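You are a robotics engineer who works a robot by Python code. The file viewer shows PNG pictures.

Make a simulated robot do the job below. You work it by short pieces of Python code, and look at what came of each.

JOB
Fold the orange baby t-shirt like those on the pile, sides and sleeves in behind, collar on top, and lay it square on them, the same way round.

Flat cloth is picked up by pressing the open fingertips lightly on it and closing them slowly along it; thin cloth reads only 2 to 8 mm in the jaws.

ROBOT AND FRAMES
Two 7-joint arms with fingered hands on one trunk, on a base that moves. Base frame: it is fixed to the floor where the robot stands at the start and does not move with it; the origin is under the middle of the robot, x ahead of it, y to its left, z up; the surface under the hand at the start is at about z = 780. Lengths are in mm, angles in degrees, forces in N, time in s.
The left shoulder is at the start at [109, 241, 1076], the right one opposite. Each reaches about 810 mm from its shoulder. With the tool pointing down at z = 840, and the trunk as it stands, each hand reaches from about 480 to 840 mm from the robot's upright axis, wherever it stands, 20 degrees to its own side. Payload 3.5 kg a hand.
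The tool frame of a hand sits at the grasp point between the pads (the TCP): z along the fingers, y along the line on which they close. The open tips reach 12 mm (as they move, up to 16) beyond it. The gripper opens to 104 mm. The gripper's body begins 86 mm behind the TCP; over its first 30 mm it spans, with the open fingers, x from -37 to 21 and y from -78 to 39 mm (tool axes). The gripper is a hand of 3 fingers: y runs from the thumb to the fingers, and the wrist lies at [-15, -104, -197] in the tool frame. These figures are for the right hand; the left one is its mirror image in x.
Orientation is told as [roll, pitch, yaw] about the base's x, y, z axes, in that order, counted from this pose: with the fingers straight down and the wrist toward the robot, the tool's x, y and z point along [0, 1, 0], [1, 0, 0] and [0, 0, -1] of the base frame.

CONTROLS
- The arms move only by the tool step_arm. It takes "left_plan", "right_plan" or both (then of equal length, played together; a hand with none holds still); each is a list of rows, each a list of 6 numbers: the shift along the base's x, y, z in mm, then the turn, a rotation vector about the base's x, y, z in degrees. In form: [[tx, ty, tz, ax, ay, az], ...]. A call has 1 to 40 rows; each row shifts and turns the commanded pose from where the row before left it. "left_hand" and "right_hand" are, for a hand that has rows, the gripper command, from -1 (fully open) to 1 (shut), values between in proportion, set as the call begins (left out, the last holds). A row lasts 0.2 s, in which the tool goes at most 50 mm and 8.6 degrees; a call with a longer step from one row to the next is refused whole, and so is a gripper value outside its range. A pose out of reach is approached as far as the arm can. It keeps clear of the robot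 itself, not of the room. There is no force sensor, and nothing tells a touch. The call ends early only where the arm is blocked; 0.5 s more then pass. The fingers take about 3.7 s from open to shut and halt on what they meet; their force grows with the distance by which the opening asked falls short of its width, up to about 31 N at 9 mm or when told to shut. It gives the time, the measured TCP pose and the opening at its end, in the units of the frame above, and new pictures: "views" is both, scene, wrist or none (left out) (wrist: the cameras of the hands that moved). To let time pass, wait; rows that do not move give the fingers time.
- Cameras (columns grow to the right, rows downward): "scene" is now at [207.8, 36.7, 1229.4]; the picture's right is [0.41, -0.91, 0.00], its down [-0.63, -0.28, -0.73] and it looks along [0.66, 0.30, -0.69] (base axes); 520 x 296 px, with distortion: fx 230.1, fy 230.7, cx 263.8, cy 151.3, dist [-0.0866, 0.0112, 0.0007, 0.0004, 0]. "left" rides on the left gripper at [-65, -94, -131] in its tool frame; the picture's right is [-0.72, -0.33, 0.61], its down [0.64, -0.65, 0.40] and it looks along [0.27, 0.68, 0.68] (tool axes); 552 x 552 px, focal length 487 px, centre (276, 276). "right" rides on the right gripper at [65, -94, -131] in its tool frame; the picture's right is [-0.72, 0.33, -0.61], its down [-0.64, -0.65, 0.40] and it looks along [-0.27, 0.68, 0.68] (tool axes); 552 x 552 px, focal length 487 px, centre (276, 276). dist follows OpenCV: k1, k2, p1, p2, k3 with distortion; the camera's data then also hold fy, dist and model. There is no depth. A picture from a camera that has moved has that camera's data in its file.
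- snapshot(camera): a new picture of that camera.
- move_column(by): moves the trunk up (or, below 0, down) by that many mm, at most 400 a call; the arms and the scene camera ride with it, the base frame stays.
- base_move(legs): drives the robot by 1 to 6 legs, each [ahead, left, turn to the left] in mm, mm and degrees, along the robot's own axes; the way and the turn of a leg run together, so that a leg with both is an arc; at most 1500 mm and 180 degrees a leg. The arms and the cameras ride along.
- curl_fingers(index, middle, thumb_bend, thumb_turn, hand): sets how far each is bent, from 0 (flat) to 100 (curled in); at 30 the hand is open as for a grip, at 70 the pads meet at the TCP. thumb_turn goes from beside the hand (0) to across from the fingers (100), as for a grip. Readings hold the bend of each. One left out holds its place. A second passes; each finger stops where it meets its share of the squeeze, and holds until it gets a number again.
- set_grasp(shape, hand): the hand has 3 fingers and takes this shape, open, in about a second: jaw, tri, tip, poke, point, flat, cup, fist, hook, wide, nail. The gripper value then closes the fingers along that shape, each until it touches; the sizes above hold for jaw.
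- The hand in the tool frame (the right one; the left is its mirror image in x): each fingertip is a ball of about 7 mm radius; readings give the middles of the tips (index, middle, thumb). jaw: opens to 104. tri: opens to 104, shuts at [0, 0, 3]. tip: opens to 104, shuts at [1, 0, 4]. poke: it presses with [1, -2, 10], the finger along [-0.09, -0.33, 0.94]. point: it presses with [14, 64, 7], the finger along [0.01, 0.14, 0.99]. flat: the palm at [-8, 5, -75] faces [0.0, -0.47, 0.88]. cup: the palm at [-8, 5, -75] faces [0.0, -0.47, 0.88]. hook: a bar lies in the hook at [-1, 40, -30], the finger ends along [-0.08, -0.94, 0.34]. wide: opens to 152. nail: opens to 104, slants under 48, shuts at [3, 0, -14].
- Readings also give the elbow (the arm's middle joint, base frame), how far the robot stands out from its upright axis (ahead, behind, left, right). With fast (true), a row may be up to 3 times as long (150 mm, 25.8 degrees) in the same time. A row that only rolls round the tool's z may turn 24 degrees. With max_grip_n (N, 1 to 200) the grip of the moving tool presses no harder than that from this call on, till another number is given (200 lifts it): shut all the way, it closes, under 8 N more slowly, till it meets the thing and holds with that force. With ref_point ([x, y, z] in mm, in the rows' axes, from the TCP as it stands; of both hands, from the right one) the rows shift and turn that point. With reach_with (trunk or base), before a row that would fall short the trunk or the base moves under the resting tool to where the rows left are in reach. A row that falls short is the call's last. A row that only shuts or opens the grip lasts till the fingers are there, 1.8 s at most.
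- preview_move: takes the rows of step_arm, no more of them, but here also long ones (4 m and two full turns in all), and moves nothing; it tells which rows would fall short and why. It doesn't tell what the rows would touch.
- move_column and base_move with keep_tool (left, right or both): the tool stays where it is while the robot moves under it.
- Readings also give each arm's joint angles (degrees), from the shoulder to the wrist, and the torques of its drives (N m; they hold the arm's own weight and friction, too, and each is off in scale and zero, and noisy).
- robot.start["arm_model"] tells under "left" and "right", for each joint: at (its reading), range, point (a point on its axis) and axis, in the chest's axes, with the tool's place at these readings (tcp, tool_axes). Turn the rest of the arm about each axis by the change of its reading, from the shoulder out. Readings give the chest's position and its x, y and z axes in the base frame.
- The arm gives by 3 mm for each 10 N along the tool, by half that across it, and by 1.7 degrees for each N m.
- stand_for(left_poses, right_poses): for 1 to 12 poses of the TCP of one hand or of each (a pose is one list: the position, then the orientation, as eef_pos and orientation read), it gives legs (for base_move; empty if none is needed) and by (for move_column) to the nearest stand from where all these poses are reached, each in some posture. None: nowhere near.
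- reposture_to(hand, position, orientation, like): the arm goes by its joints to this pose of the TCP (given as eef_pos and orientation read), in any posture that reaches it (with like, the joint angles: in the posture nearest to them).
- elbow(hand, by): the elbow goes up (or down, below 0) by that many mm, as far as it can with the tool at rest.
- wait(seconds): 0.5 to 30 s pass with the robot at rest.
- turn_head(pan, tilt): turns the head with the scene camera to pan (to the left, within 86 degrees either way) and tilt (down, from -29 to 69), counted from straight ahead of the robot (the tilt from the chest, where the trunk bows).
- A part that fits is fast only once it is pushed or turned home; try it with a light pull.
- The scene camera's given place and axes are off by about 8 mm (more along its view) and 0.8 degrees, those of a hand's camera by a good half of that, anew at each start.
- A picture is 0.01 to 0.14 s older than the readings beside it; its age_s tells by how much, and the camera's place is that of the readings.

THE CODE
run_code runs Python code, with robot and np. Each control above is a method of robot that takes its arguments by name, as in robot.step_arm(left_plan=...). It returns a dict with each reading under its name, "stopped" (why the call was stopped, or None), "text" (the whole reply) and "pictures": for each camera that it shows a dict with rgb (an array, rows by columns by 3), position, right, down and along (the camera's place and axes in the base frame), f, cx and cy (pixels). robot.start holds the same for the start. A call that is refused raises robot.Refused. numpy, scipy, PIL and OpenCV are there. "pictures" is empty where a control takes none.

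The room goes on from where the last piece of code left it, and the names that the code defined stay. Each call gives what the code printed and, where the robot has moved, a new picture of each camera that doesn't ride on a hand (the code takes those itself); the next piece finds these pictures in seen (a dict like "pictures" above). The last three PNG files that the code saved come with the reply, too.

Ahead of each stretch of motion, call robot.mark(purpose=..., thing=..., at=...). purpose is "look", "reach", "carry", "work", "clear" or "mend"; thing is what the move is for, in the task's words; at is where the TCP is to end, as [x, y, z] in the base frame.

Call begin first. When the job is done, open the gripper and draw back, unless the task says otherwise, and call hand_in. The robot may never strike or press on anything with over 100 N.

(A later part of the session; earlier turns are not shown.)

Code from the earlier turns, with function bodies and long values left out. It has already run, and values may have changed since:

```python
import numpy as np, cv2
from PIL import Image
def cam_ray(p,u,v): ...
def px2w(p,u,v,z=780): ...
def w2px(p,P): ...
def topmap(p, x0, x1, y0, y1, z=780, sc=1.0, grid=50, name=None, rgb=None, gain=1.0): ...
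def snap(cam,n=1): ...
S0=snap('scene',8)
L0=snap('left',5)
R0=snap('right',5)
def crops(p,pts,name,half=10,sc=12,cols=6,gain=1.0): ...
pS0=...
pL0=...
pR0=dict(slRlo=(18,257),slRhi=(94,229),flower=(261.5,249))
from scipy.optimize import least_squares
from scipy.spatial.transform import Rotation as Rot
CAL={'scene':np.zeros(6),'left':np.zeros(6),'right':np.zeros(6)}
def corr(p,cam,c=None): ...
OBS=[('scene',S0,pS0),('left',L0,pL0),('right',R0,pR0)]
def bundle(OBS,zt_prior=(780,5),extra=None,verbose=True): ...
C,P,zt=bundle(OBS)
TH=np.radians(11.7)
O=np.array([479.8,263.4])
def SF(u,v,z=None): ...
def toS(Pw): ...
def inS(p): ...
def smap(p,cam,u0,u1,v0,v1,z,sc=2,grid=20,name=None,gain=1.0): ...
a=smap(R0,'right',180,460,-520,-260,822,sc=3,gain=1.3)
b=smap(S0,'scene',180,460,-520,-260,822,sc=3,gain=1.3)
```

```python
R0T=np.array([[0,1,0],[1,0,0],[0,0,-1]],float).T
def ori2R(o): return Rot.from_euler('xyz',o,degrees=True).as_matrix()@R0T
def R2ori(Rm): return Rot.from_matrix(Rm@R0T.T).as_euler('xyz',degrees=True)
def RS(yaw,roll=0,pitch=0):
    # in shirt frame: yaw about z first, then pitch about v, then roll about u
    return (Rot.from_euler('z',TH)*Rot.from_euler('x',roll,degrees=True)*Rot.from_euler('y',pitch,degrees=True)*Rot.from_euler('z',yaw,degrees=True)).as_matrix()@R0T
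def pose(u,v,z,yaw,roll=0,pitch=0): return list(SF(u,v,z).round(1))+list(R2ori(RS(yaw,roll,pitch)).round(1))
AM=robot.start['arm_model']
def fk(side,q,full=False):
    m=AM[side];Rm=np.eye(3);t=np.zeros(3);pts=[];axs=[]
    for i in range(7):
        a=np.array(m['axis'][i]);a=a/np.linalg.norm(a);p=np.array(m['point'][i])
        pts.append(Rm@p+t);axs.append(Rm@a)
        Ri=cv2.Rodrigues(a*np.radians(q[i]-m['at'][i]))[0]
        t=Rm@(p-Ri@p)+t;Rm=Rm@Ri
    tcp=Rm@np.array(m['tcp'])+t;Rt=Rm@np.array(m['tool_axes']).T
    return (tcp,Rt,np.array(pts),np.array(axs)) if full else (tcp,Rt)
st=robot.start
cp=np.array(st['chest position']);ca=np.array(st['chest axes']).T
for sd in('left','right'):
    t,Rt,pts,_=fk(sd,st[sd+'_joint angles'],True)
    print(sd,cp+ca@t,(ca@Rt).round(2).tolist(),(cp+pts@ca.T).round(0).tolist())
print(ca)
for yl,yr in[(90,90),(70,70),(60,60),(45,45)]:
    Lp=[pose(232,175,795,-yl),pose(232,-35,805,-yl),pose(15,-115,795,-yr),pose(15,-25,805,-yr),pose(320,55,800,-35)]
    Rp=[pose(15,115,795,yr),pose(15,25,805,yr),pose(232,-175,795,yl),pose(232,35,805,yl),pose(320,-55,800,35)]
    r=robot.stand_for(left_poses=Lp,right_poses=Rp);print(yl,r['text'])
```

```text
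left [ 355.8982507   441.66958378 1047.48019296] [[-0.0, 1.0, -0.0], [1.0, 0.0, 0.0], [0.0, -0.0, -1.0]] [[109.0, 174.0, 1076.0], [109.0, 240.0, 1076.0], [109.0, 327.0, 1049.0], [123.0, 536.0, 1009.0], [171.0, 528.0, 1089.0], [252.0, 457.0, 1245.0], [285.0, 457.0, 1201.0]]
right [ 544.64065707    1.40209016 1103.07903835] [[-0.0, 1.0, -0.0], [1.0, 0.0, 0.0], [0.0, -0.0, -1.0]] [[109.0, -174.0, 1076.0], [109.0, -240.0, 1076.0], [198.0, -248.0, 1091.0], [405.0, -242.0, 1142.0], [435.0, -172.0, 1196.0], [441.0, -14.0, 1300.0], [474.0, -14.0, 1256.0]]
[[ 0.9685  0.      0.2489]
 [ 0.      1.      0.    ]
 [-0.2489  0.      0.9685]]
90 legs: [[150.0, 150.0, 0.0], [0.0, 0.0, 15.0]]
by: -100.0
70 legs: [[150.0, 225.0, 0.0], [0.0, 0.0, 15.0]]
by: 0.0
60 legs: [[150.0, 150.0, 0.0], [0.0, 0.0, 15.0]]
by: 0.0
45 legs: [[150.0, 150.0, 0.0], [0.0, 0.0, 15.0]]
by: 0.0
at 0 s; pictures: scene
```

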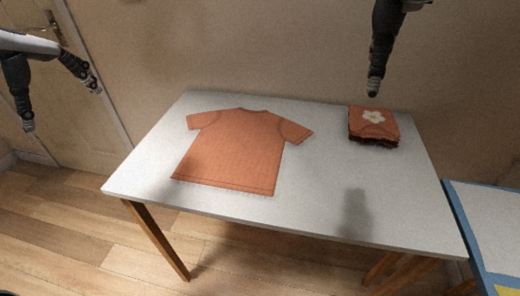

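```python
def chest_at(D,vb=0,cp0=np.array([89.6,0,1081.]),ca0=ca):
    Rz=Rot.from_euler('z',TH).as_matrix()
    return np.r_[SF(-D,vb),0]+Rz@cp0,Rz@ca0
def ik(side,pos,Rt,chest,q0,marg=8,it=60):
    cp_,ca_=chest;pt=ca_.T@(np.array(pos)-cp_);Rc=ca_.T@Rt
    lim=np.array(AM[side]['range']);q=np.array(q0,float)
    def res(q):
        t,Rm,pts,_=fk(side,q,True)
        e=np.r_[t-pt,Rot.from_matrix(Rm@Rc.T).as_rotvec()*300]
        pen=np.maximum(0,marg-np.minimum(q-lim[:,0],lim[:,1]-q))*0.1
        return np.r_[e,pen,(q-q0)*0.005]
    o=least_squares(res,np.clip(q,lim[:,0]+.01,lim[:,1]-.01),bounds=(lim[:,0],lim[:,1]),max_nfev=it)
    q=o.x;t,Rm,pts,_=fk(side,q,True)
    return q,np.linalg.norm(o.fun[:6]),cp_+ca_@pts[3]
def chk(side,poses,D,vb=0,q0=None):
    q=np.array(q0 if q0 is not None else [40,50,20,90,90,-80,24] if side=='left' else [40,50,20,90,90,-80,24],float)
    for ps in poses:
        q,e,el=ik(side,SF(*ps[:3]),RS(*ps[3:]),chest_at(D,vb),q)
        print(side,ps,'err %.1f'%e,q.round(0),'elbow',toS(el).round(0),el[2].round(0))
for D in(400,450):
    print('D',D)
    chk('left',[(228,185,793,15,0),(228,185,793,15,-20),(228,73,900,-10,10),(228,-40,810,-25,30)],D,q0=st['left_joint angles'])
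    chk('right',[(30,124,793,10,0),(30,124,793,10,-20),(30,73,850,10,10),(30,22,805,10,35)],D,q0=st['right_joint angles'])
    chk('left',[(30,-124,793,-10,0),(30,-124,793,-10,20),(30,-73,850,-10,-10),(30,-22,805,-10,-35)],D,q0=st['left_joint angles'])
    chk('right',[(228,-185,793,-15,0),(228,-185,793,-15,20),(228,-73,900,10,-10),(228,40,810,25,-30)],D,q0=st['right_joint angles'])
print(toS(px2w(corr(S0,'scene'),15,152,0)),toS(px2w(corr(S0,'scene'),60,168,0)),toS(px2w(corr(S0,'scene'),108,176,0)))
```

```text
D 400
left (228, 185, 793, 15, 0) err 0.0 [ 58.  22. -39.  97.  15. -94.  51.] elbow [-77. 339.] 886.0
left (228, 185, 793, 15, -20) err 0.0 [ 51.  25. -26.  98.  29. -84.  51.] elbow [-104.  358.] 868.0
left (228, 73, 900, -10, 10) err 0.0 [  78.   10.  -48.   90.   25. -103.   34.] elbow [-12. 269.] 961.0
left (228, -40, 810, -25, 30) err 0.0 [ 86. -13. -72.  52.  28. -89.  26.] elbow [-16. 144.] 994.0
right (30, 124, 793, 10, 0) err 0.0 [  83.   -6.  -90.  103.   32. -100.   91.] elbow [ -15. -182.] 966.0
right (30, 124, 793, 10, -20) err 0.0 [  90.  -19.  -95.   85.   43. -108.   84.] elbow [ -25. -115.] 1004.0
right (30, 73, 850, 10, 10) err 0.0 [ 85.   9. -83. 122.  36. -99.  95.] elbow [  -4. -260.] 981.0
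right (30, 22, 805, 10, 35) err 0.0 [ 67.  36. -83. 133.  15. -65. 101.] elbow [ -82. -397.] 922.0
left (30, -124, 793, -10, 0) err 0.0 [  61.   -9.  -73.  103.   10. -108.   69.] elbow [-70. 167.] 882.0
left (30, -124, 793, -10, 20) err 0.0 [  89.  -19.  -95.   85.   42. -108.   83.] elbow [-25. 116.] 1002.0
left (30, -73, 850, -10, -10) err 0.0 [ 85.   9. -82. 122.  35. -99.  95.] elbow [ -5. 259.] 979.0
left (30, -22, 805, -10, -35) err 0.0 [ 67.  36. -82. 133.  15. -65. 101.] elbow [-83. 396.] 920.0
right (228, -185, 793, -15, 0) err 0.0 [ 78.  35. -69.  97.  34. -85.  71.] elbow [ -51. -390.] 967.0
right (228, -185, 793, -15, 20) err 0.0 [ 71.  43. -61.  98.  45. -68.  72.] elbow [ -84. -427.] 956.0
right (228, -73, 900, 10, -10) err 0.0 [ 95.  19. -72.  90.  46. -91.  50.] elbow [   1. -312.] 1036.0
right (228, 40, 810, 25, -30) err 0.0 [ 93. -12. -85.  52.  42. -85.  32.] elbow [  -7. -149.] 1021.0
D 450
left (228, 185, 793, 15, 0) err 0.0 [ 68.  21. -46.  82.  20. -86.  51.] elbow [-98. 329.] 919.0
left (228, 185, 793, 15, -20) err 0.0 [ 61.  25. -34.  83.  34. -76.  50.] elbow [-120.  353.] 902.0
left (228, 73, 900, -10, 10) err 0.0 [ 86.   9. -54.  74.  31. -92.  32.] elbow [-49. 262.] 997.0
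left (228, -40, 810, -25, 30) err 5.3 [ 96. -23. -90.  23.  51. -70.  20.] elbow [-77.  96.] 1039.0
right (30, 124, 793, 10, 0) err 0.0 [ 84.  -5. -87.  94.  33. -93.  84.] elbow [ -62. -188.] 971.0
right (30, 124, 793, 10, -20) err 0.0 [  87.  -18.  -90.   76.   36. -104.   73.] elbow [ -76. -119.] 992.0
right (30, 73, 850, 10, 10) err 0.0 [ 81.   9. -76. 113.  33. -95.  83.] elbow [ -61. -263.] 962.0
right (30, 22, 805, 10, 35) err 0.0 [ 61.  34. -71. 124.  22. -61.  88.] elbow [-140. -385.] 902.0
left (30, -124, 793, -10, 0) err 0.0 [  61.  -10.  -66.   94.    8. -102.   61.] elbow [-121.  162.] 883.0
left (30, -124, 793, -10, 20) err 0.0 [  83.  -18.  -86.   76.   30. -106.   69.] elbow [-82. 119.] 976.0
left (30, -73, 850, -10, -10) err 0.0 [ 76.   8. -71. 113.  29. -98.  78.] elbow [-72. 255.] 938.0
left (30, -22, 805, -10, -35) err 0.0 [ 55.  32. -64. 124.  23. -63.  82.] elbow [-154.  377.] 880.0
right (228, -185, 793, -15, 0) err 0.0 [ 81.  29. -70.  82.  36. -78.  65.] elbow [ -82. -362.] 976.0
right (228, -185, 793, -15, 20) err 0.0 [ 75.  36. -61.  83.  48. -65.  64.] elbow [-108. -397.] 961.0
right (228, -73, 900, 10, -10) err 0.0 [ 97.  14. -73.  74.  47. -84.  42.] elbow [ -43. -286.] 1045.0
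right (228, 40, 810, 25, -30) err 5.3 [ 96. -23. -90.  23.  51. -70.  20.] elbow [-77. -96.] 1039.0
[ 502.59557529 2144.00226555] [ 447.58121968 1562.35647776] [ 468.19051463 1122.0145787 ]
at 0 s; pictures: none, as the robot has not moved
```

```python
tgt=SF(-400,0);print(tgt)
d=tgt-np.array([-0.3,1.0]);h=np.radians(11.6)/2
leg=[float(d[0]*np.cos(h)+d[1]*np.sin(h)),float(-d[0]*np.sin(h)+d[1]*np.cos(h)),11.6];print(leg)
robot.mark(purpose="reach",thing="orange baby t-shirt",at=[float(x) for x in SF(228,185,850)])
r=robot.base_move(legs=[leg]);print(r['text'])
S1=r['pictures']['scene']
r=robot.turn_head(pan=-8,tilt=52);print(r['text'])
S2=snap('scene',6);L2=snap('left',3);R2=snap('right',3)
Image.fromarray(np.hstack([L2['rgb'],R2['rgb']])).save('a.png')
smap(S2,'scene',-120,480,-620,360,785,sc=1.5,grid=50,name='b.png')
```

```text
[ 88.11087575 182.28508186]
[106.27827384263665, 171.42255500424272, 11.6]
t: 1.9
left_eef_pos: [344.7, 688.5, 1047.1]
left_orientation: [0.0, 0.1, 12.1]
left_grip_width: 103.7
left_shape: jaw
left_bend: [30.0, 30.0, 30.0, 97.0]
left_fingertips: [[-5.3, 58.0, 2.4], [11.1, 59.1, 4.1], [0.4, -59.6, 2.2]]
left_joint angles: [13.9, 72.6, 58.1, 127.4, 90.4, -113.6, 24.3]
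left_joint torques: [3.55, 11.86, 2.77, -0.58, -0.32, 0.44, 0.04]
left_elbow: [98.0, 731.0, 1009.0]
right_eef_pos: [621.6, 297.0, 1102.3]
right_orientation: [0.0, 0.1, 12.1]
right_grip_width: 103.7
right_shape: jaw
right_bend: [30.0, 30.0, 30.0, 97.0]
right_fingertips: [[5.7, 58.1, 3.1], [-9.9, 58.4, 3.9], [0.0, -58.4, 0.9]]
right_joint angles: [114.0, 4.9, -57.2, 87.2, 58.1, -115.1, 66.9]
right_joint torques: [12.24, 0.68, 6.14, 0.45, -0.47, 0.25, 0.01]
right_elbow: [535.0, 29.0, 1142.0]
trunk travel left (down, up): [-175.0, 579.0]
robot x, y, heading: [91.1, 184.2, 12.0]
stands out: [620.0, 240.0, 600.0, 310.0]
chest position: [176.5, 200.8, 1081.0]
chest axes: [[0.9471, 0.2021, -0.2492], [-0.2088, 0.9779, -0.0004], [0.2437, 0.0525, 0.9684]]
head pan, tilt: [24.0, 43.4]
t: 3.2
left_eef_pos: [344.6, 688.6, 1047.6]
left_orientation: [0.0, 0.1, 12.1]
left_grip_width: 103.7
left_shape: jaw
left_bend: [30.0, 30.0, 30.0, 97.0]
left_fingertips: [[-5.3, 58.0, 2.4], [11.1, 59.1, 4.1], [0.4, -59.6, 2.2]]
left_joint angles: [13.9, 72.6, 58.1, 127.4, 90.4, -113.6, 24.3]
left_joint torques: [3.75, 11.67, 2.82, -0.17, -0.39, 0.47, 0.1]
left_elbow: [98.0, 732.0, 1009.0]
right_eef_pos: [621.5, 297.2, 1102.6]
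right_orientation: [0.0, 0.1, 12.1]
right_grip_width: 103.7
right_shape: jaw
right_bend: [30.0, 30.0, 30.0, 97.0]
right_fingertips: [[5.7, 58.1, 3.1], [-9.9, 58.4, 3.9], [0.0, -58.4, 0.9]]
right_joint angles: [114.0, 4.9, -57.2, 87.2, 58.2, -115.1, 66.9]
right_joint torques: [12.21, 0.51, 5.86, 1.0, -0.47, 0.3, -0.02]
right_elbow: [535.0, 30.0, 1142.0]
trunk travel left (down, up): [-175.0, 579.0]
robot x, y, heading: [91.3, 184.7, 12.0]
stands out: [620.0, 240.0, 600.0, 310.0]
chest position: [176.5, 200.9, 1081.0]
chest axes: [[0.9471, 0.2024, -0.2489], [-0.209, 0.9779, 0.0], [0.2434, 0.052, 0.9685]]
head pan, tilt: [-8.0, 52.0]
at 3 s; pictures: scene, a.png, b.png
```

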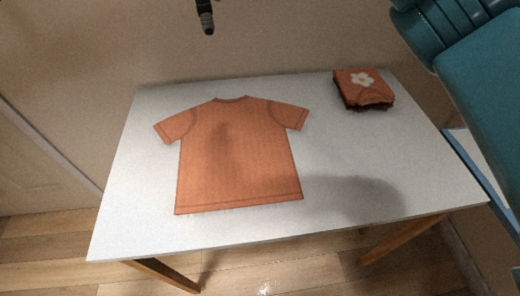

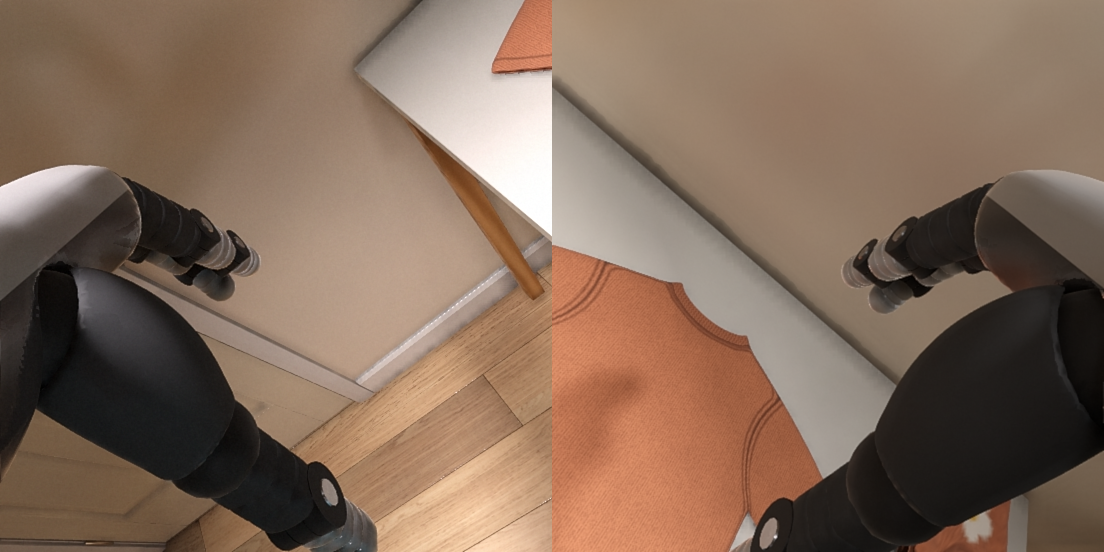

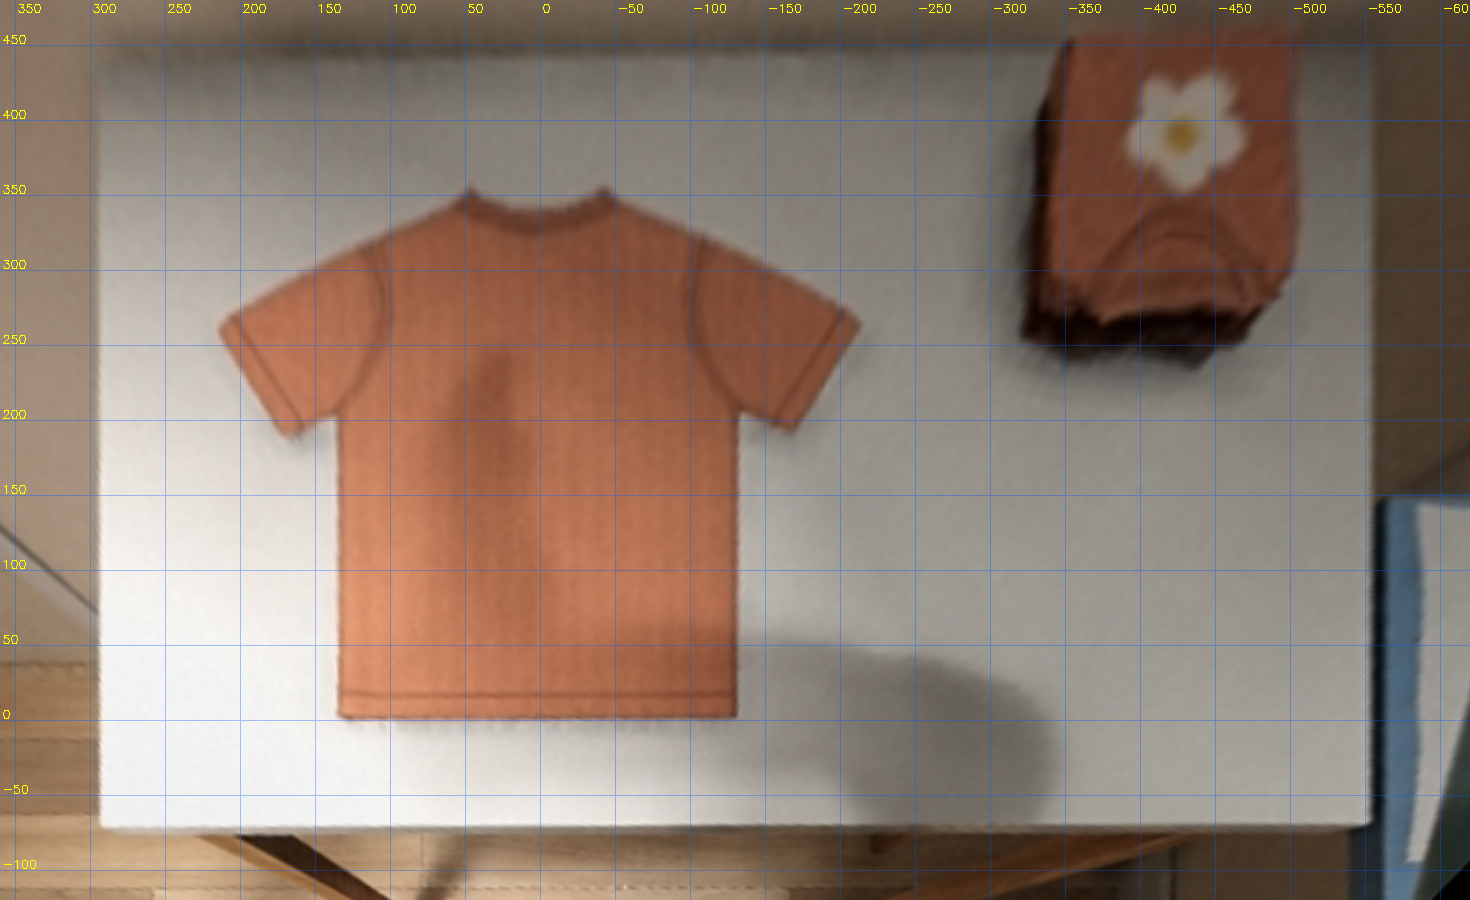

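```python
from scipy.spatial.transform import Slerp
from scipy.interpolate import PchipInterpolator
last=r
CMD={sd:[np.array(r[sd+'_eef_pos'],float),ori2R(r[sd+'_orientation'])] for sd in('left','right')}
def sync(r,sides=('left','right')):
    for sd in sides: CMD[sd]=[np.array(r[sd+'_eef_pos'],float),ori2R(r[sd+'_orientation'])]
def W(u,v,z,yaw,roll=0,pitch=0): return (SF(u,v,z),RS(yaw,roll,pitch))
def path(side,wps,n,ease=True,ts=None):
    # smooth path from the commanded pose through wps, n rows
    ps=np.array([CMD[side][0]]+[w[0] for w in wps]);Rs=Rot.from_matrix([CMD[side][1]]+[w[1] for w in wps])
    if ts is None:
        dd=np.linalg.norm(np.diff(ps,axis=0),axis=1)+np.array([(Rs[i+1]*Rs[i].inv()).magnitude() for i in range(len(wps))])*100+1e-6
        ts=np.r_[0,np.cumsum(dd)]/dd.sum()
    else: ts=np.r_[0,ts]
    s=np.arange(1,n+1)/n
    if ease: s=0.35*s+0.65*(0.5-0.5*np.cos(np.pi*s))
    s=np.clip(s,0,1);ts[-1]=1
    pp=PchipInterpolator(ts,ps)(s);RR=Slerp(ts,Rs)(s).as_matrix()
    return list(zip(pp,RR))
def rows_of(side,pl):
    p0,Rp=CMD[side];rows=[]
    for p_,R_ in pl:
        rows.append([float(x) for x in np.r_[p_-p0,np.degrees(Rot.from_matrix(R_@Rp.T).as_rotvec())]]);p0,Rp=p_,R_
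    return rows
def g(w): return float(np.clip(1-2*w/104,-1,1))
def rep(r,sides=('left','right')):
    print('t',r['t'],'stopped',r['stopped'],'chest z',r['chest position'][2])
    for sd in sides:
        p_=np.array(r[sd+'_eef_pos']);Rm=ori2R(r[sd+'_orientation'])
        tips=p_+np.array(r[sd+'_fingertips'])@Rm.T
        print(sd,'uvz',toS(p_).round(1),p_[2],'err',(p_-CMD[sd][0]).round(1),'rot err %.1f'%np.degrees(Rot.from_matrix(Rm@CMD[sd][1].T).magnitude()),'w',r[sd+'_grip_width'],'bend',r[sd+'_bend'])
        print('    tips tool',r[sd+'_fingertips'],'uvz',np.c_[toS(tips),tips[:,2]].round(1).tolist())
        print('    q',r[sd+'_joint angles'],'tau',r[sd+'_joint torques'],'elbow',toS(r[sd+'_elbow']).round(0),r[sd+'_elbow'][2])
def go(L=None,R=None,lh=None,rh=None,preview=False,quiet=False,**kw):
    global last
    a={}
    if L is not None: a['left_plan']=rows_of('left',L)
    if R is not None: a['right_plan']=rows_of('right',R)
    if preview:
        for k,v in a.items():
            v=np.array(v);print(k,len(v),'max step',np.linalg.norm(v[:,:3],axis=1).max().round(1),np.linalg.norm(v[:,3:],axis=1).max().round(1))
        r=robot.preview_move(**a);print(r['text']);return r
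    if lh is not None: a['left_hand']=lh
    if rh is not None: a['right_hand']=rh
    r=robot.step_arm(**a,**kw);last=r
    if L is not None: CMD['left']=list(L[-1])
    if R is not None: CMD['right']=list(R[-1])
    if not quiet: rep(r,[s for s,x in(('left',L),('right',R)) if x is not None])
    if r['stopped']: print('STOPPED',r['text'])
    return r
def mark(purpose,thing,u,v,z): robot.mark(purpose=purpose,thing=thing,at=[float(x) for x in SF(u,v,z)])
Lp=path('left',[W(190,215,910,12,-12),W(228,190,835,15,-15)],14)
Rp=path('right',[W(45,110,920,8,-12),W(32,124,835,5,-15)],14)
go(Lp,Rp,preview=True);
```

```text
left_plan 14 max step 43.0 2.0
right_plan 14 max step 30.9 1.9
every row is in reach
left fingertips at the last pose, as now bent (base frame): [[719.0, 515.0, 830.0], [713.0, 529.0, 824.0], [612.0, 468.0, 837.0]]
right fingertips at the last pose, as now bent (base frame): [[540.0, 412.0, 829.0], [546.0, 396.0, 833.0], [429.0, 373.0, 834.0]]
at 3 s; pictures: scene
```

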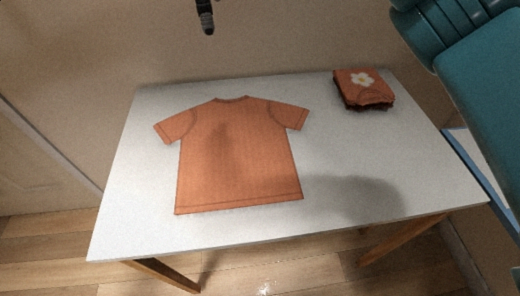

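```python
def RS(yaw,roll=0,pitch=0):
    return (Rot.from_euler('z',TH+np.radians(yaw))*Rot.from_euler('y',pitch,degrees=True)*Rot.from_euler('x',roll,degrees=True)).as_matrix()@R0T
Lp=path('left',[W(190,215,910,18),W(233,184,830,27)],14)
Rp=path('right',[W(45,110,920,5),W(34,122,830,2)],14)
mark("reach","orange baby t-shirt, left sleeve and hem corner",233,184,830)
r=go(Lp,Rp,lh=g(42),rh=g(42))
L3=snap('left',3);R3=snap('right',3);S3=snap('scene',4)
Image.fromarray(np.hstack([L3['rgb'],R3['rgb']])).resize((1656,828),Image.BICUBIC).save('a.png')
a=smap(L3,'left',120,400,-20,260,786,sc=2.6);b=smap(R3,'right',-60,220,-20,260,786,sc=2.6)
Image.fromarray(np.hstack([a,b])).save('b.png')
```

```text
t 6.4 stopped None chest z 1081.0
left uvz [225.5 189.8] 847.7 err [-8.5  4.2 17.7] rot err 1.8 w 41.0 bend [54.0, 54.0, 55.0, 100.0]
    tips tool [[-5.5, 27.2, 4.2], [11.4, 28.0, 3.9], [-0.6, -29.3, 2.9]] uvz [[252.5, 196.4, 843.7], [246.0, 212.1, 843.9], [199.2, 176.8, 844.6]]
    q [-66.4, 146.7, 71.5, 97.9, 57.6, -77.1, 96.9] tau [13.83, 0.65, 5.08, -0.07, -0.8, -0.01, 0.11] elbow [-27. 385.] 1110.0
right uvz [ 34.3 121.6] 840.7 err [ 0.3 -0.4 10.7] rot err 0.3 w 41.0 bend [54.0, 54.0, 55.0, 100.0]
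    tips tool [[6.6, 28.1, 3.9], [-11.6, 27.3, 3.8], [-0.2, -29.4, 3.3]] uvz [[62.1, 129.2, 836.7], [62.0, 111.0, 836.9], [4.9, 120.2, 837.5]]
    q [102.0, -8.4, -95.4, 102.2, 51.7, -97.8, 107.9] tau [10.82, -0.1, 6.38, 1.16, -0.44, -0.13, 0.04] elbow [   5. -166.] 1061.0
at 6 s; pictures: scene, a.png, b.png
```

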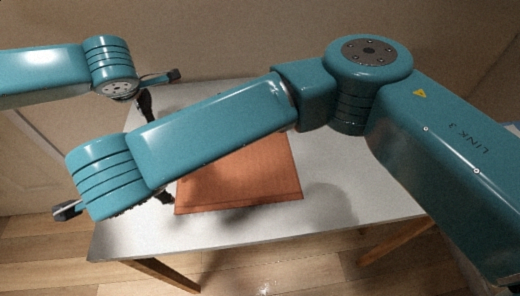

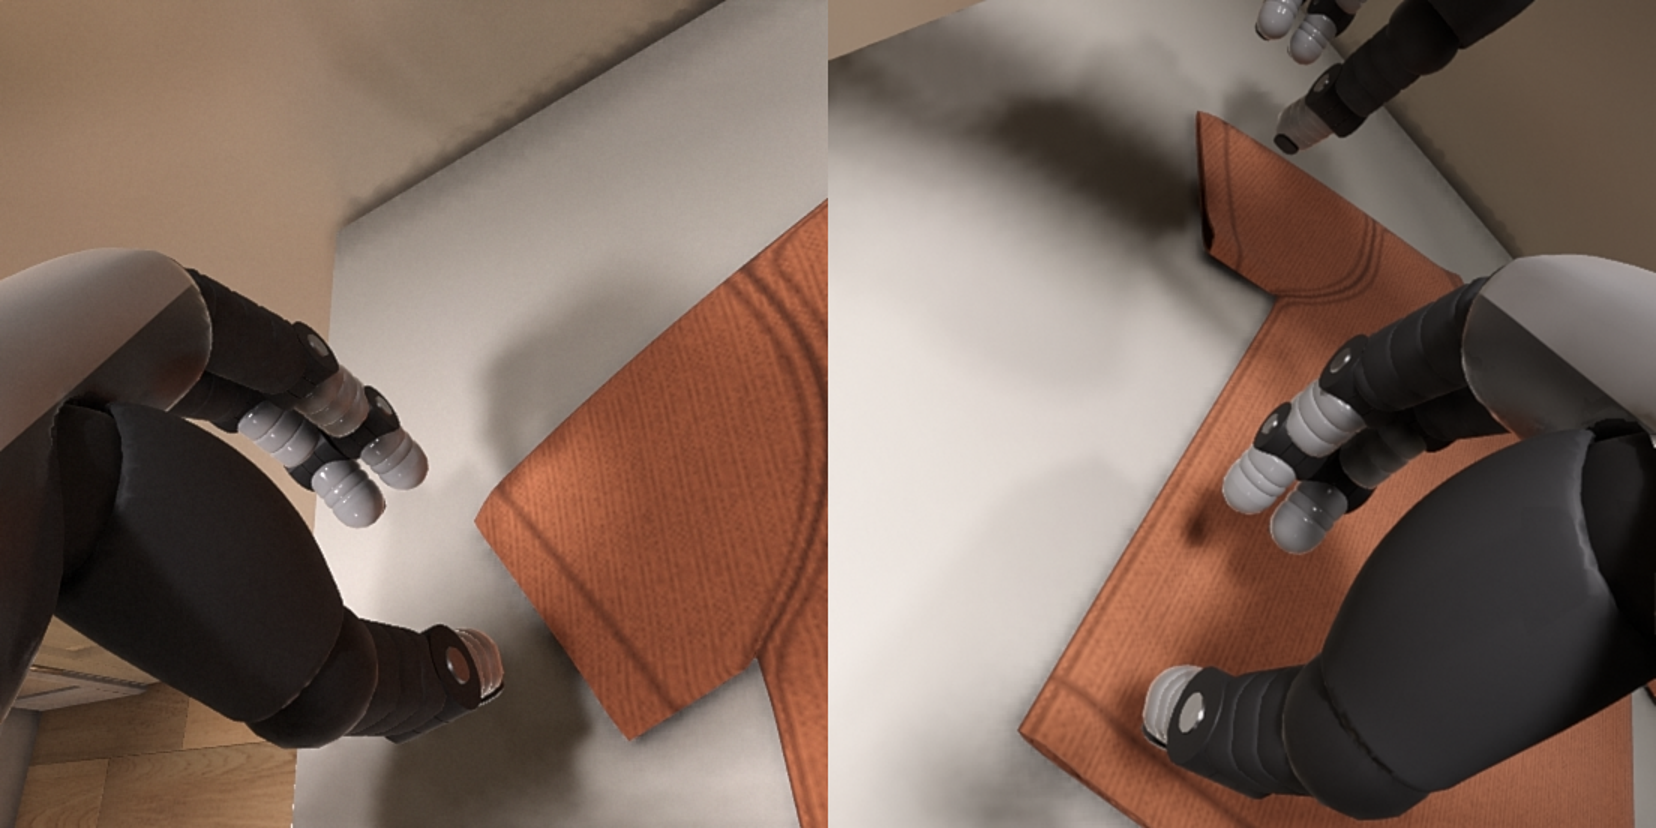

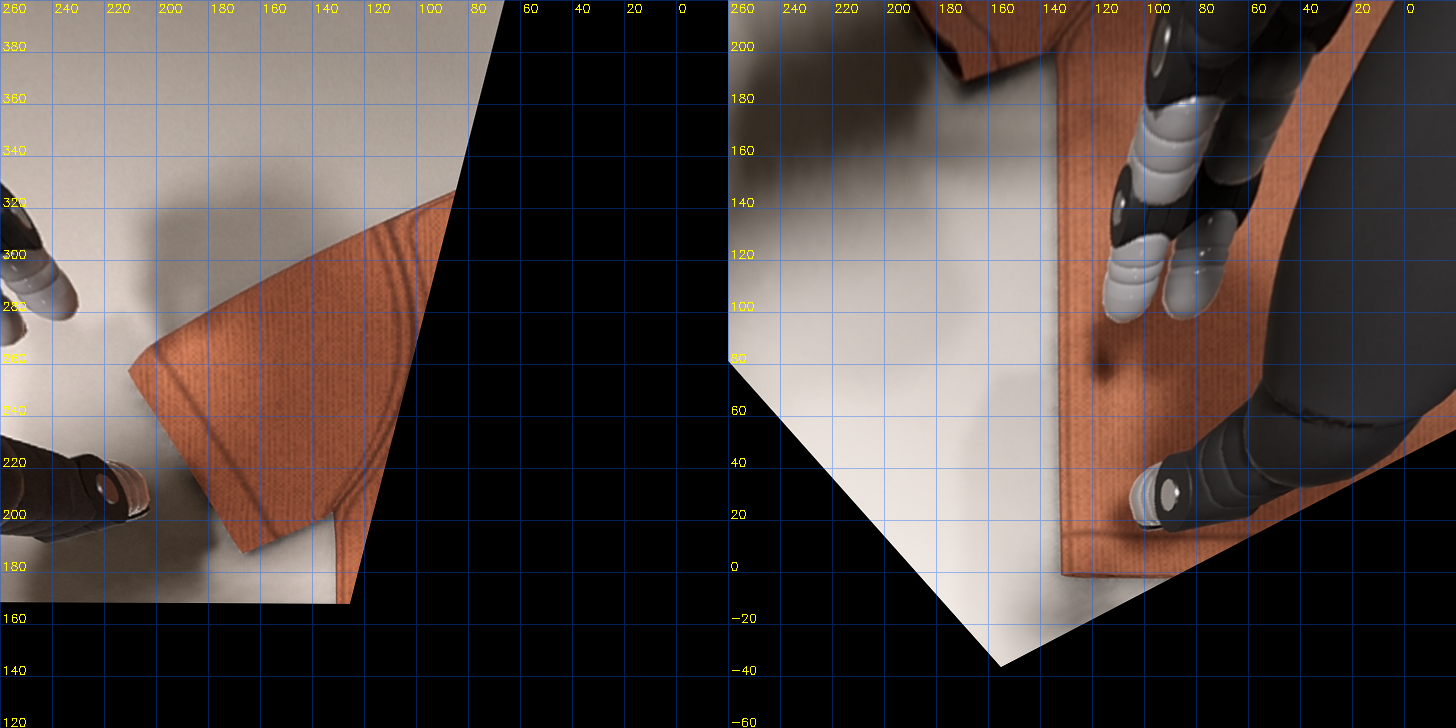

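```python
print(last['text'])
sync(last)
def chest_now(r=None):
    r=last if r is None else r
    return np.array(r['chest position']),np.array(r['chest axes']).T
ch=chest_now()
qa=np.array(last['left_joint angles'])
def jpath(side,qa,qb,n=10):
    for s in np.linspace(0,1,n+1):
        q=qa+(qb-qa)*s;t,Rm,pts,_=fk(side,q,True);t=ch[0]+ch[1]@t;e=ch[0]+ch[1]@pts[3]
        print('%.1f'%s,toS(t).round(0),t[2].round(0),R2ori(ch[1]@Rm).round(0),'el',toS(e).round(0),e[2].round(0))
for q0 in([58,22,-39,97,15,-94,51],[85,30,-75,97,40,-90,75]):
    qb,e,el=ik('left',SF(233,184,860),RS(27),ch,q0);print(qb.round(0),e,toS(el),el[2])
    jpath('left',qa,qb)
```

```text
t: 6.4
left_eef_pos: [662.1, 495.0, 847.7]
left_orientation: [-0.1, -0.3, 36.9]
left_grip_width: 41.0
left_shape: jaw
left_bend: [54.0, 54.0, 55.0, 100.0]
left_fingertips: [[-5.5, 27.2, 4.2], [11.4, 28.0, 3.9], [-0.6, -29.3, 2.9]]
left_joint angles: [-66.4, 146.7, 71.5, 97.9, 57.6, -77.1, 96.9]
left_joint torques: [13.83, 0.65, 5.08, -0.07, -0.8, -0.01, 0.11]
left_elbow: [375.0, 635.0, 1110.0]
left hand out of reach, approached as far as the arm can: row 13 (row 13: joint 1, 2 at its end (1 is at the shoulder); short by 5.0 mm and 0.0 degrees)
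right_eef_pos: [488.7, 389.4, 840.7]
right_orientation: [-0.2, 0.1, 13.9]
right_grip_width: 41.0
right_shape: jaw
right_bend: [54.0, 54.0, 55.0, 100.0]
right_fingertips: [[6.6, 28.1, 3.9], [-11.6, 27.3, 3.8], [-0.2, -29.4, 3.3]]
right_joint angles: [102.0, -8.4, -95.4, 102.2, 51.7, -97.8, 107.9]
right_joint torques: [10.82, -0.1, 6.38, 1.16, -0.44, -0.13, 0.04]
right_elbow: [518.0, 102.0, 1061.0]
left joints allow a turn about the tool's z of: [110.0, 0.0]
right joints allow a turn about the tool's z of: [40.0, -130.0]
trunk travel left (down, up): [-175.0, 579.0]
robot x, y, heading: [91.3, 184.7, 12.0]
stands out: [680.0, 240.0, 450.0, 300.0]
chest position: [176.4, 200.8, 1081.0]
chest axes: [[0.9472, 0.2025, -0.2488], [-0.209, 0.9779, 0.0], [0.2433, 0.052, 0.9686]]
head pan, tilt: [-8.0, 52.0]
[  70.   21.  -44.   95.   18. -107.   62.] 0.0006063951456110646 [-40.9454382  329.50742079] 931.2416685353213
0.0 [225. 190.] 847.0 [-0. -0. 37.] el [-28. 385.] 1110.0
0.1 [243. 361.] 917.0 [  6. -12.  50.] el [-78. 442.] 1151.0
0.2 [204. 510.] 969.0 [  8. -19.  63.] el [-141.  488.] 1165.0
0.3 [132. 619.] 978.0 [  7. -20.  76.] el [-203.  521.] 1149.0
0.4 [ 62. 677.] 940.0 [  7. -16.  86.] el [-251.  540.] 1105.0
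0.5 [ 24. 681.] 870.0 [ 7. -9. 91.] el [-272.  542.] 1044.0
0.6 [ 30. 634.] 798.0 [ 7.  0. 89.] el [-263.  527.] 979.0
0.7 [ 74. 548.] 750.0 [ 6.  8. 82.] el [-224.  496.] 927.0
0.8 [138. 436.] 745.0 [ 3. 11. 70.] el [-165.  451.] 898.0
0.9 [198. 310.] 785.0 [-0.  9. 54.] el [-99. 394.] 899.0
1.0 [233. 184.] 860.0 [-0. -0. 39.] el [-41. 330.] 931.0
[ 89.  31. -72.  95.  40. -97.  81.] 6.282596281392244e-05 [-27.79794663 374.45406832] 1011.2273402800838
0.0 [225. 190.] 847.0 [-0. -0. 37.] el [-28. 385.] 1110.0
0.1 [241. 359.] 914.0 [  5. -11.  51.] el [-77. 438.] 1158.0
0.2 [201. 505.] 964.0 [  6. -17.  66.] el [-140.  482.] 1178.0
0.3 [132. 609.] 970.0 [  4. -17.  79.] el [-202.  516.] 1166.0
0.4 [ 69. 659.] 928.0 [  2. -11.  89.] el [-248.  537.] 1125.0
0.5 [ 41. 652.] 859.0 [ 2. -3. 93.] el [-266.  543.] 1068.0
0.6 [ 56. 596.] 793.0 [ 1.  7. 90.] el [-251.  534.] 1010.0
0.7 [103. 504.] 756.0 [-1. 13. 82.] el [-208.  511.] 967.0
0.8 [160. 393.] 760.0 [-3. 15. 68.] el [-146.  475.] 950.0
0.9 [206. 282.] 799.0 [-4. 10. 53.] el [-81. 428.] 966.0
1.0 [233. 184.] 860.0 [-0.  0. 39.] el [-28. 374.] 1011.0
at 6 s; pictures: none, as the robot has not moved
```

```python
def jdev(side,qa,qb,n=20):
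    T=np.array([ch[0]+ch[1]@fk(side,qa+(qb-qa)*s)[0] for s in np.linspace(0,1,n+1)])
    a,b=T[0],T[-1];d=b-a;L=max(np.linalg.norm(d),1e-6);s=np.clip((T-a)@d/L**2,0,1)
    return np.linalg.norm(T-(a+s[:,None]*d),axis=1).max().round(0),T[:,2].min().round(0),np.linalg.norm(np.diff(T,axis=0),axis=1).sum().round(0)
qb,e,el=ik('left',SF(233,184,880),RS(27),ch,[85,30,-75,97,40,-90,75]);print(qb.round(0))
for P1 in[(120,360,930,40),(80,400,950,30),(44,415,953,20),(60,450,960,40),(20,440,980,20),(100,430,950,50)]:
    q=qa.copy()
    for s in np.linspace(0,1,7)[1:]:
        w=np.array([225,190,848,25])*(1-s)+np.array(P1)*s
        q,e,el=ik('left',SF(*w[:3]),RS(w[3]),ch,q)
    print(P1,q.round(0),round(e,1),toS(el).round(0),el[2].round(0),jdev('left',q,qb))
    Lp=path('left',[W(*P1)],12);go(Lp,preview=True)
```

```text
[ 91.  31. -71.  95.  42. -99.  80.]
(120, 360, 930, 40) [-45. 114.  64. 122.  65. -88.  94.] 0.0 [-162.  507.] 1140.0 (np.float64(197.0), np.float64(788.0), np.float64(679.0))
left_plan 12 max step 24.5 1.7
every row is in reach
left fingertips at the last pose, as now bent (base frame): [[546.0, 658.0, 925.0], [533.0, 668.0, 925.0], [506.0, 617.0, 927.0]]
(80, 400, 950, 30) [-40.  98.  67. 128.  66. -87.  74.] 0.0 [-232.  536.] 1107.0 (np.float64(142.0), np.float64(799.0), np.float64(548.0))
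left_plan 12 max step 31.2 0.5
every row is in reach
left fingertips at the last pose, as now bent (base frame): [[501.0, 685.0, 945.0], [490.0, 698.0, 945.0], [455.0, 651.0, 947.0]]
(44, 415, 953, 20) [-38.  86.  71. 132.  69. -85.  57.] 0.0 [-283.  544.] 1073.0 (np.float64(123.0), np.float64(808.0), np.float64(482.0))
left_plan 12 max step 34.9 0.6
every row is in reach
left fingertips at the last pose, as now bent (base frame): [[465.0, 687.0, 948.0], [456.0, 702.0, 948.0], [413.0, 663.0, 949.0]]
(60, 450, 960, 40) [-38.  92.  69. 126.  65. -93.  73.] 0.0 [-258.  542.] 1091.0 (np.float64(138.0), np.float64(800.0), np.float64(538.0))
left_plan 12 max step 37.2 1.7
every row is in reach
left fingertips at the last pose, as now bent (base frame): [[469.0, 734.0, 955.0], [456.0, 744.0, 955.0], [429.0, 693.0, 957.0]]
(20, 440, 980, 20) [-36.  81.  77. 131.  74. -91.  49.] 0.0 [-304.  543.] 1059.0 (np.float64(120.0), np.float64(820.0), np.float64(485.0))
left_plan 12 max step 39.6 0.6
every row is in reach
left fingertips at the last pose, as now bent (base frame): [[437.0, 707.0, 975.0], [428.0, 722.0, 975.0], [385.0, 682.0, 977.0]]
(100, 430, 950, 50) [-41. 105.  65. 119.  65. -94.  90.] 0.0 [-202.  526.] 1124.0 (np.float64(156.0), np.float64(787.0), np.float64(627.0))
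left_plan 12 max step 32.8 2.8
every row is in reach
left fingertips at the last pose, as now bent (base frame): [[508.0, 726.0, 945.0], [493.0, 734.0, 945.0], [476.0, 679.0, 947.0]]
at 6 s; pictures: scene
```

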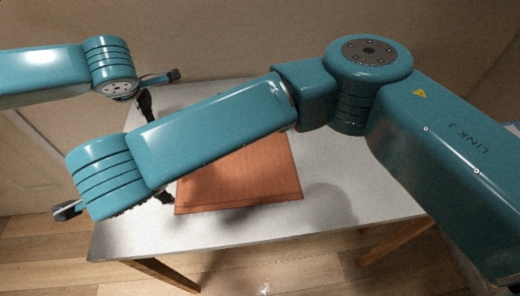

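```python
mark("mend","left arm at its joint limits",70,400,995)
r=go(path('left',[W(70,400,995,25)],10))
ch=chest_now()
qa=np.array(r['left_joint angles'])
for z in(860,880,900):
  for q0 in([85,30,-75,97,40,-90,75],[70,22,-45,97,20,-94,60]):
    qb,e,el=ik('left',SF(233,184,z),RS(27),ch,q0);print(z,qb.round(0),el[2].round(0),jdev('left',qa,qb))
```

```text
t 8.8 stopped None chest z 1081.2
left uvz [ 69.6 399.5] 994.4 err [-0.3 -0.6 -0.6] rot err 0.2 w 41.0 bend [54.0, 54.0, 55.0, 100.0]
    tips tool [[-5.5, 27.2, 4.2], [11.4, 28.0, 3.9], [-0.6, -29.3, 2.9]] uvz [[96.5, 406.0, 990.2], [90.1, 421.7, 990.4], [43.3, 386.5, 991.6]]
    q [-29.6, 97.2, 66.4, 126.6, 73.6, -89.7, 65.2] tau [6.54, 7.18, 4.76, -1.11, -0.75, 0.15, 0.05] elbow [-241.  538.] 1114.0
860 [ 89.  31. -72.  95.  40. -97.  81.] 1011.0 (np.float64(153.0), np.float64(807.0), np.float64(532.0))
860 [  74.   23.  -49.   95.   23. -106.   67.] 946.0 (np.float64(184.0), np.float64(792.0), np.float64(603.0))
880 [ 91.  31. -71.  95.  42. -99.  80.] 1021.0 (np.float64(149.0), np.float64(820.0), np.float64(527.0))
880 [  78.   24.  -52.   95.   27. -107.   68.] 965.0 (np.float64(174.0), np.float64(807.0), np.float64(587.0))
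900 [  93.   31.  -70.   95.   43. -101.   79.] 1031.0 (np.float64(145.0), np.float64(832.0), np.float64(523.0))
900 [  83.   26.  -55.   95.   32. -107.   70.] 987.0 (np.float64(163.0), np.float64(822.0), np.float64(569.0))
at 9 s; pictures: scene
```

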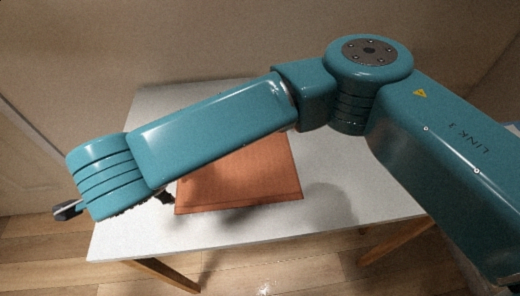

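```python
mark("reach","orange baby t-shirt, left sleeve",233,184,895)
ps=pose(233,184,895,27)
try:
    r=robot.reposture_to(hand='left',position=[float(x) for x in ps[:3]],orientation=[float(x) for x in ps[3:]],like=[90,31,-69,95,41,-101,78]);last=r
    CMD['left']=[np.array(ps[:3]),ori2R(ps[3:])];rep(r)
    L4=snap('left',3);R4=snap('right',3)
    Image.fromarray(np.hstack([L4['rgb'],R4['rgb']])).resize((1656,828),Image.BICUBIC).save('a.png')
except robot.Refused as e: print('refused',e)
```

```text
t 13.1 stopped None chest z 1081.3
left uvz [233.3 184.5] 894.8 err [ 0.2  0.6 -0.2] rot err 0.1 w 41.0 bend [54.0, 54.0, 55.0, 100.0]
    tips tool [[-5.5, 27.2, 4.2], [11.4, 28.0, 3.9], [-0.6, -29.3, 2.9]] uvz [[260.0, 192.0, 890.6], [253.0, 207.4, 890.9], [207.5, 170.6, 891.9]]
    q [95.1, 31.5, -74.1, 94.8, 45.4, -98.1, 81.7] tau [14.06, -0.01, 5.4, 1.4, -0.79, -0.01, 0.08] elbow [-23. 376.] 1040.0
right uvz [ 34.4 121.4] 840.6 err [ 0.2 -0.1 -0.1] rot err 0.0 w 41.0 bend [54.0, 54.0, 55.0, 100.0]
    tips tool [[6.6, 28.1, 3.9], [-11.6, 27.3, 3.8], [-0.2, -29.4, 3.3]] uvz [[62.3, 129.1, 836.6], [62.2, 110.9, 836.8], [5.1, 120.1, 837.4]]
    q [101.7, -8.3, -95.2, 102.2, 51.4, -98.0, 107.6] tau [10.88, -0.08, 7.01, 1.19, -0.47, -0.32, 0.0] elbow [   5. -166.] 1060.0
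at 13 s; pictures: scene, a.png
```

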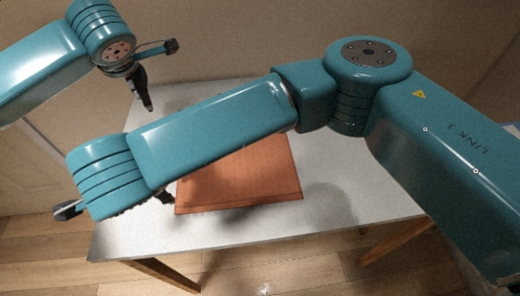

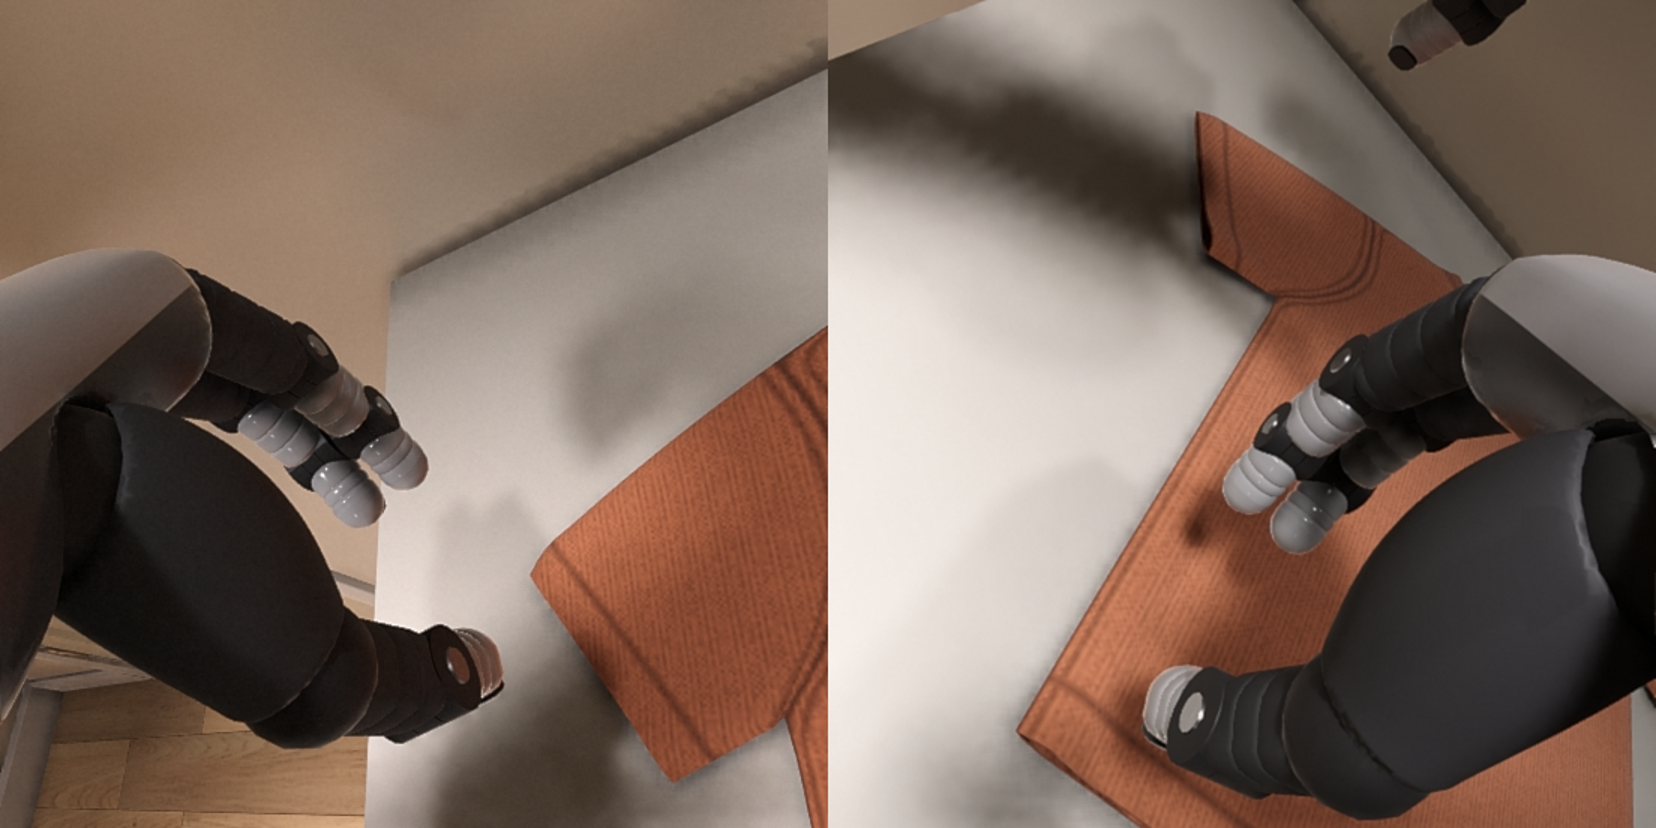

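```python
def pred(p,cam,keys):
    uv=w2px(corr(p,cam),[P[k] for k in keys]);return {k:tuple(np.round(x,1)) for k,x in zip(keys,uv)}
pS2=pred(S2,'scene',['hemL','hemR','slLlo','slLhi','pitL','colL','colR','pitR','slRlo','slRhi','tFL','flower'])
pL3=pred(L3,'left',['slLlo','slLhi','pitL']);pL4=pred(L4,'left',['slLlo','slLhi','pitL']);pL2=pred(L2,'left',['slLhi'])
pR3=pred(R3,'right',['hemL','slLlo','slLhi','pitL']);pR2=pred(R2,'right',['colL','colR','pitR'])
crops(S2,pS2,'a.png',gain=1.1)
def crops_multi(lst,name,half=15,sc=8):
    ts=[]
    for p,d in lst:
        crops(p,d,'tmp.png',half=half,sc=sc,cols=len(d));a=np.array(Image.open('tmp.png'));ts+=np.split(a,len(d),1)
    while len(ts)%6: ts.append(np.zeros_like(ts[0]))
    Image.fromarray(np.vstack([np.hstack(ts[i:i+6]) for i in range(0,len(ts),6)])).save(name)
    import os;os.remove('tmp.png')
crops_multi([(L3,pL3),(L4,pL4),(L2,pL2),(R3,pR3),(R2,pR2)],'b.png')
def tipdraw(p,cam,r,side=None):
    side=side or cam
    q=corr(p,cam);im=cv2.resize(p['rgb'],None,fx=2,fy=2,interpolation=cv2.INTER_CUBIC)
    T=np.array(r[side+'_eef_pos'])+np.array(r[side+'_fingertips'])@ori2R(r[side+'_orientation']).T
    for t,uv in zip(T,w2px(q,T)):
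        dist=(t-q['position'])@q['along'];cv2.circle(im,(int(uv[0]*2+.5),int(uv[1]*2+.5)),int(7/dist*q['f']*2),(0,255,0),1)
    return im
Image.fromarray(np.hstack([tipdraw(L4,'left',r)[450:1050,300:800],tipdraw(R4,'right',r)[450:1050,300:800]])).save('c.png')
```

```text
at 13 s; pictures: a.png, b.png, c.png
```

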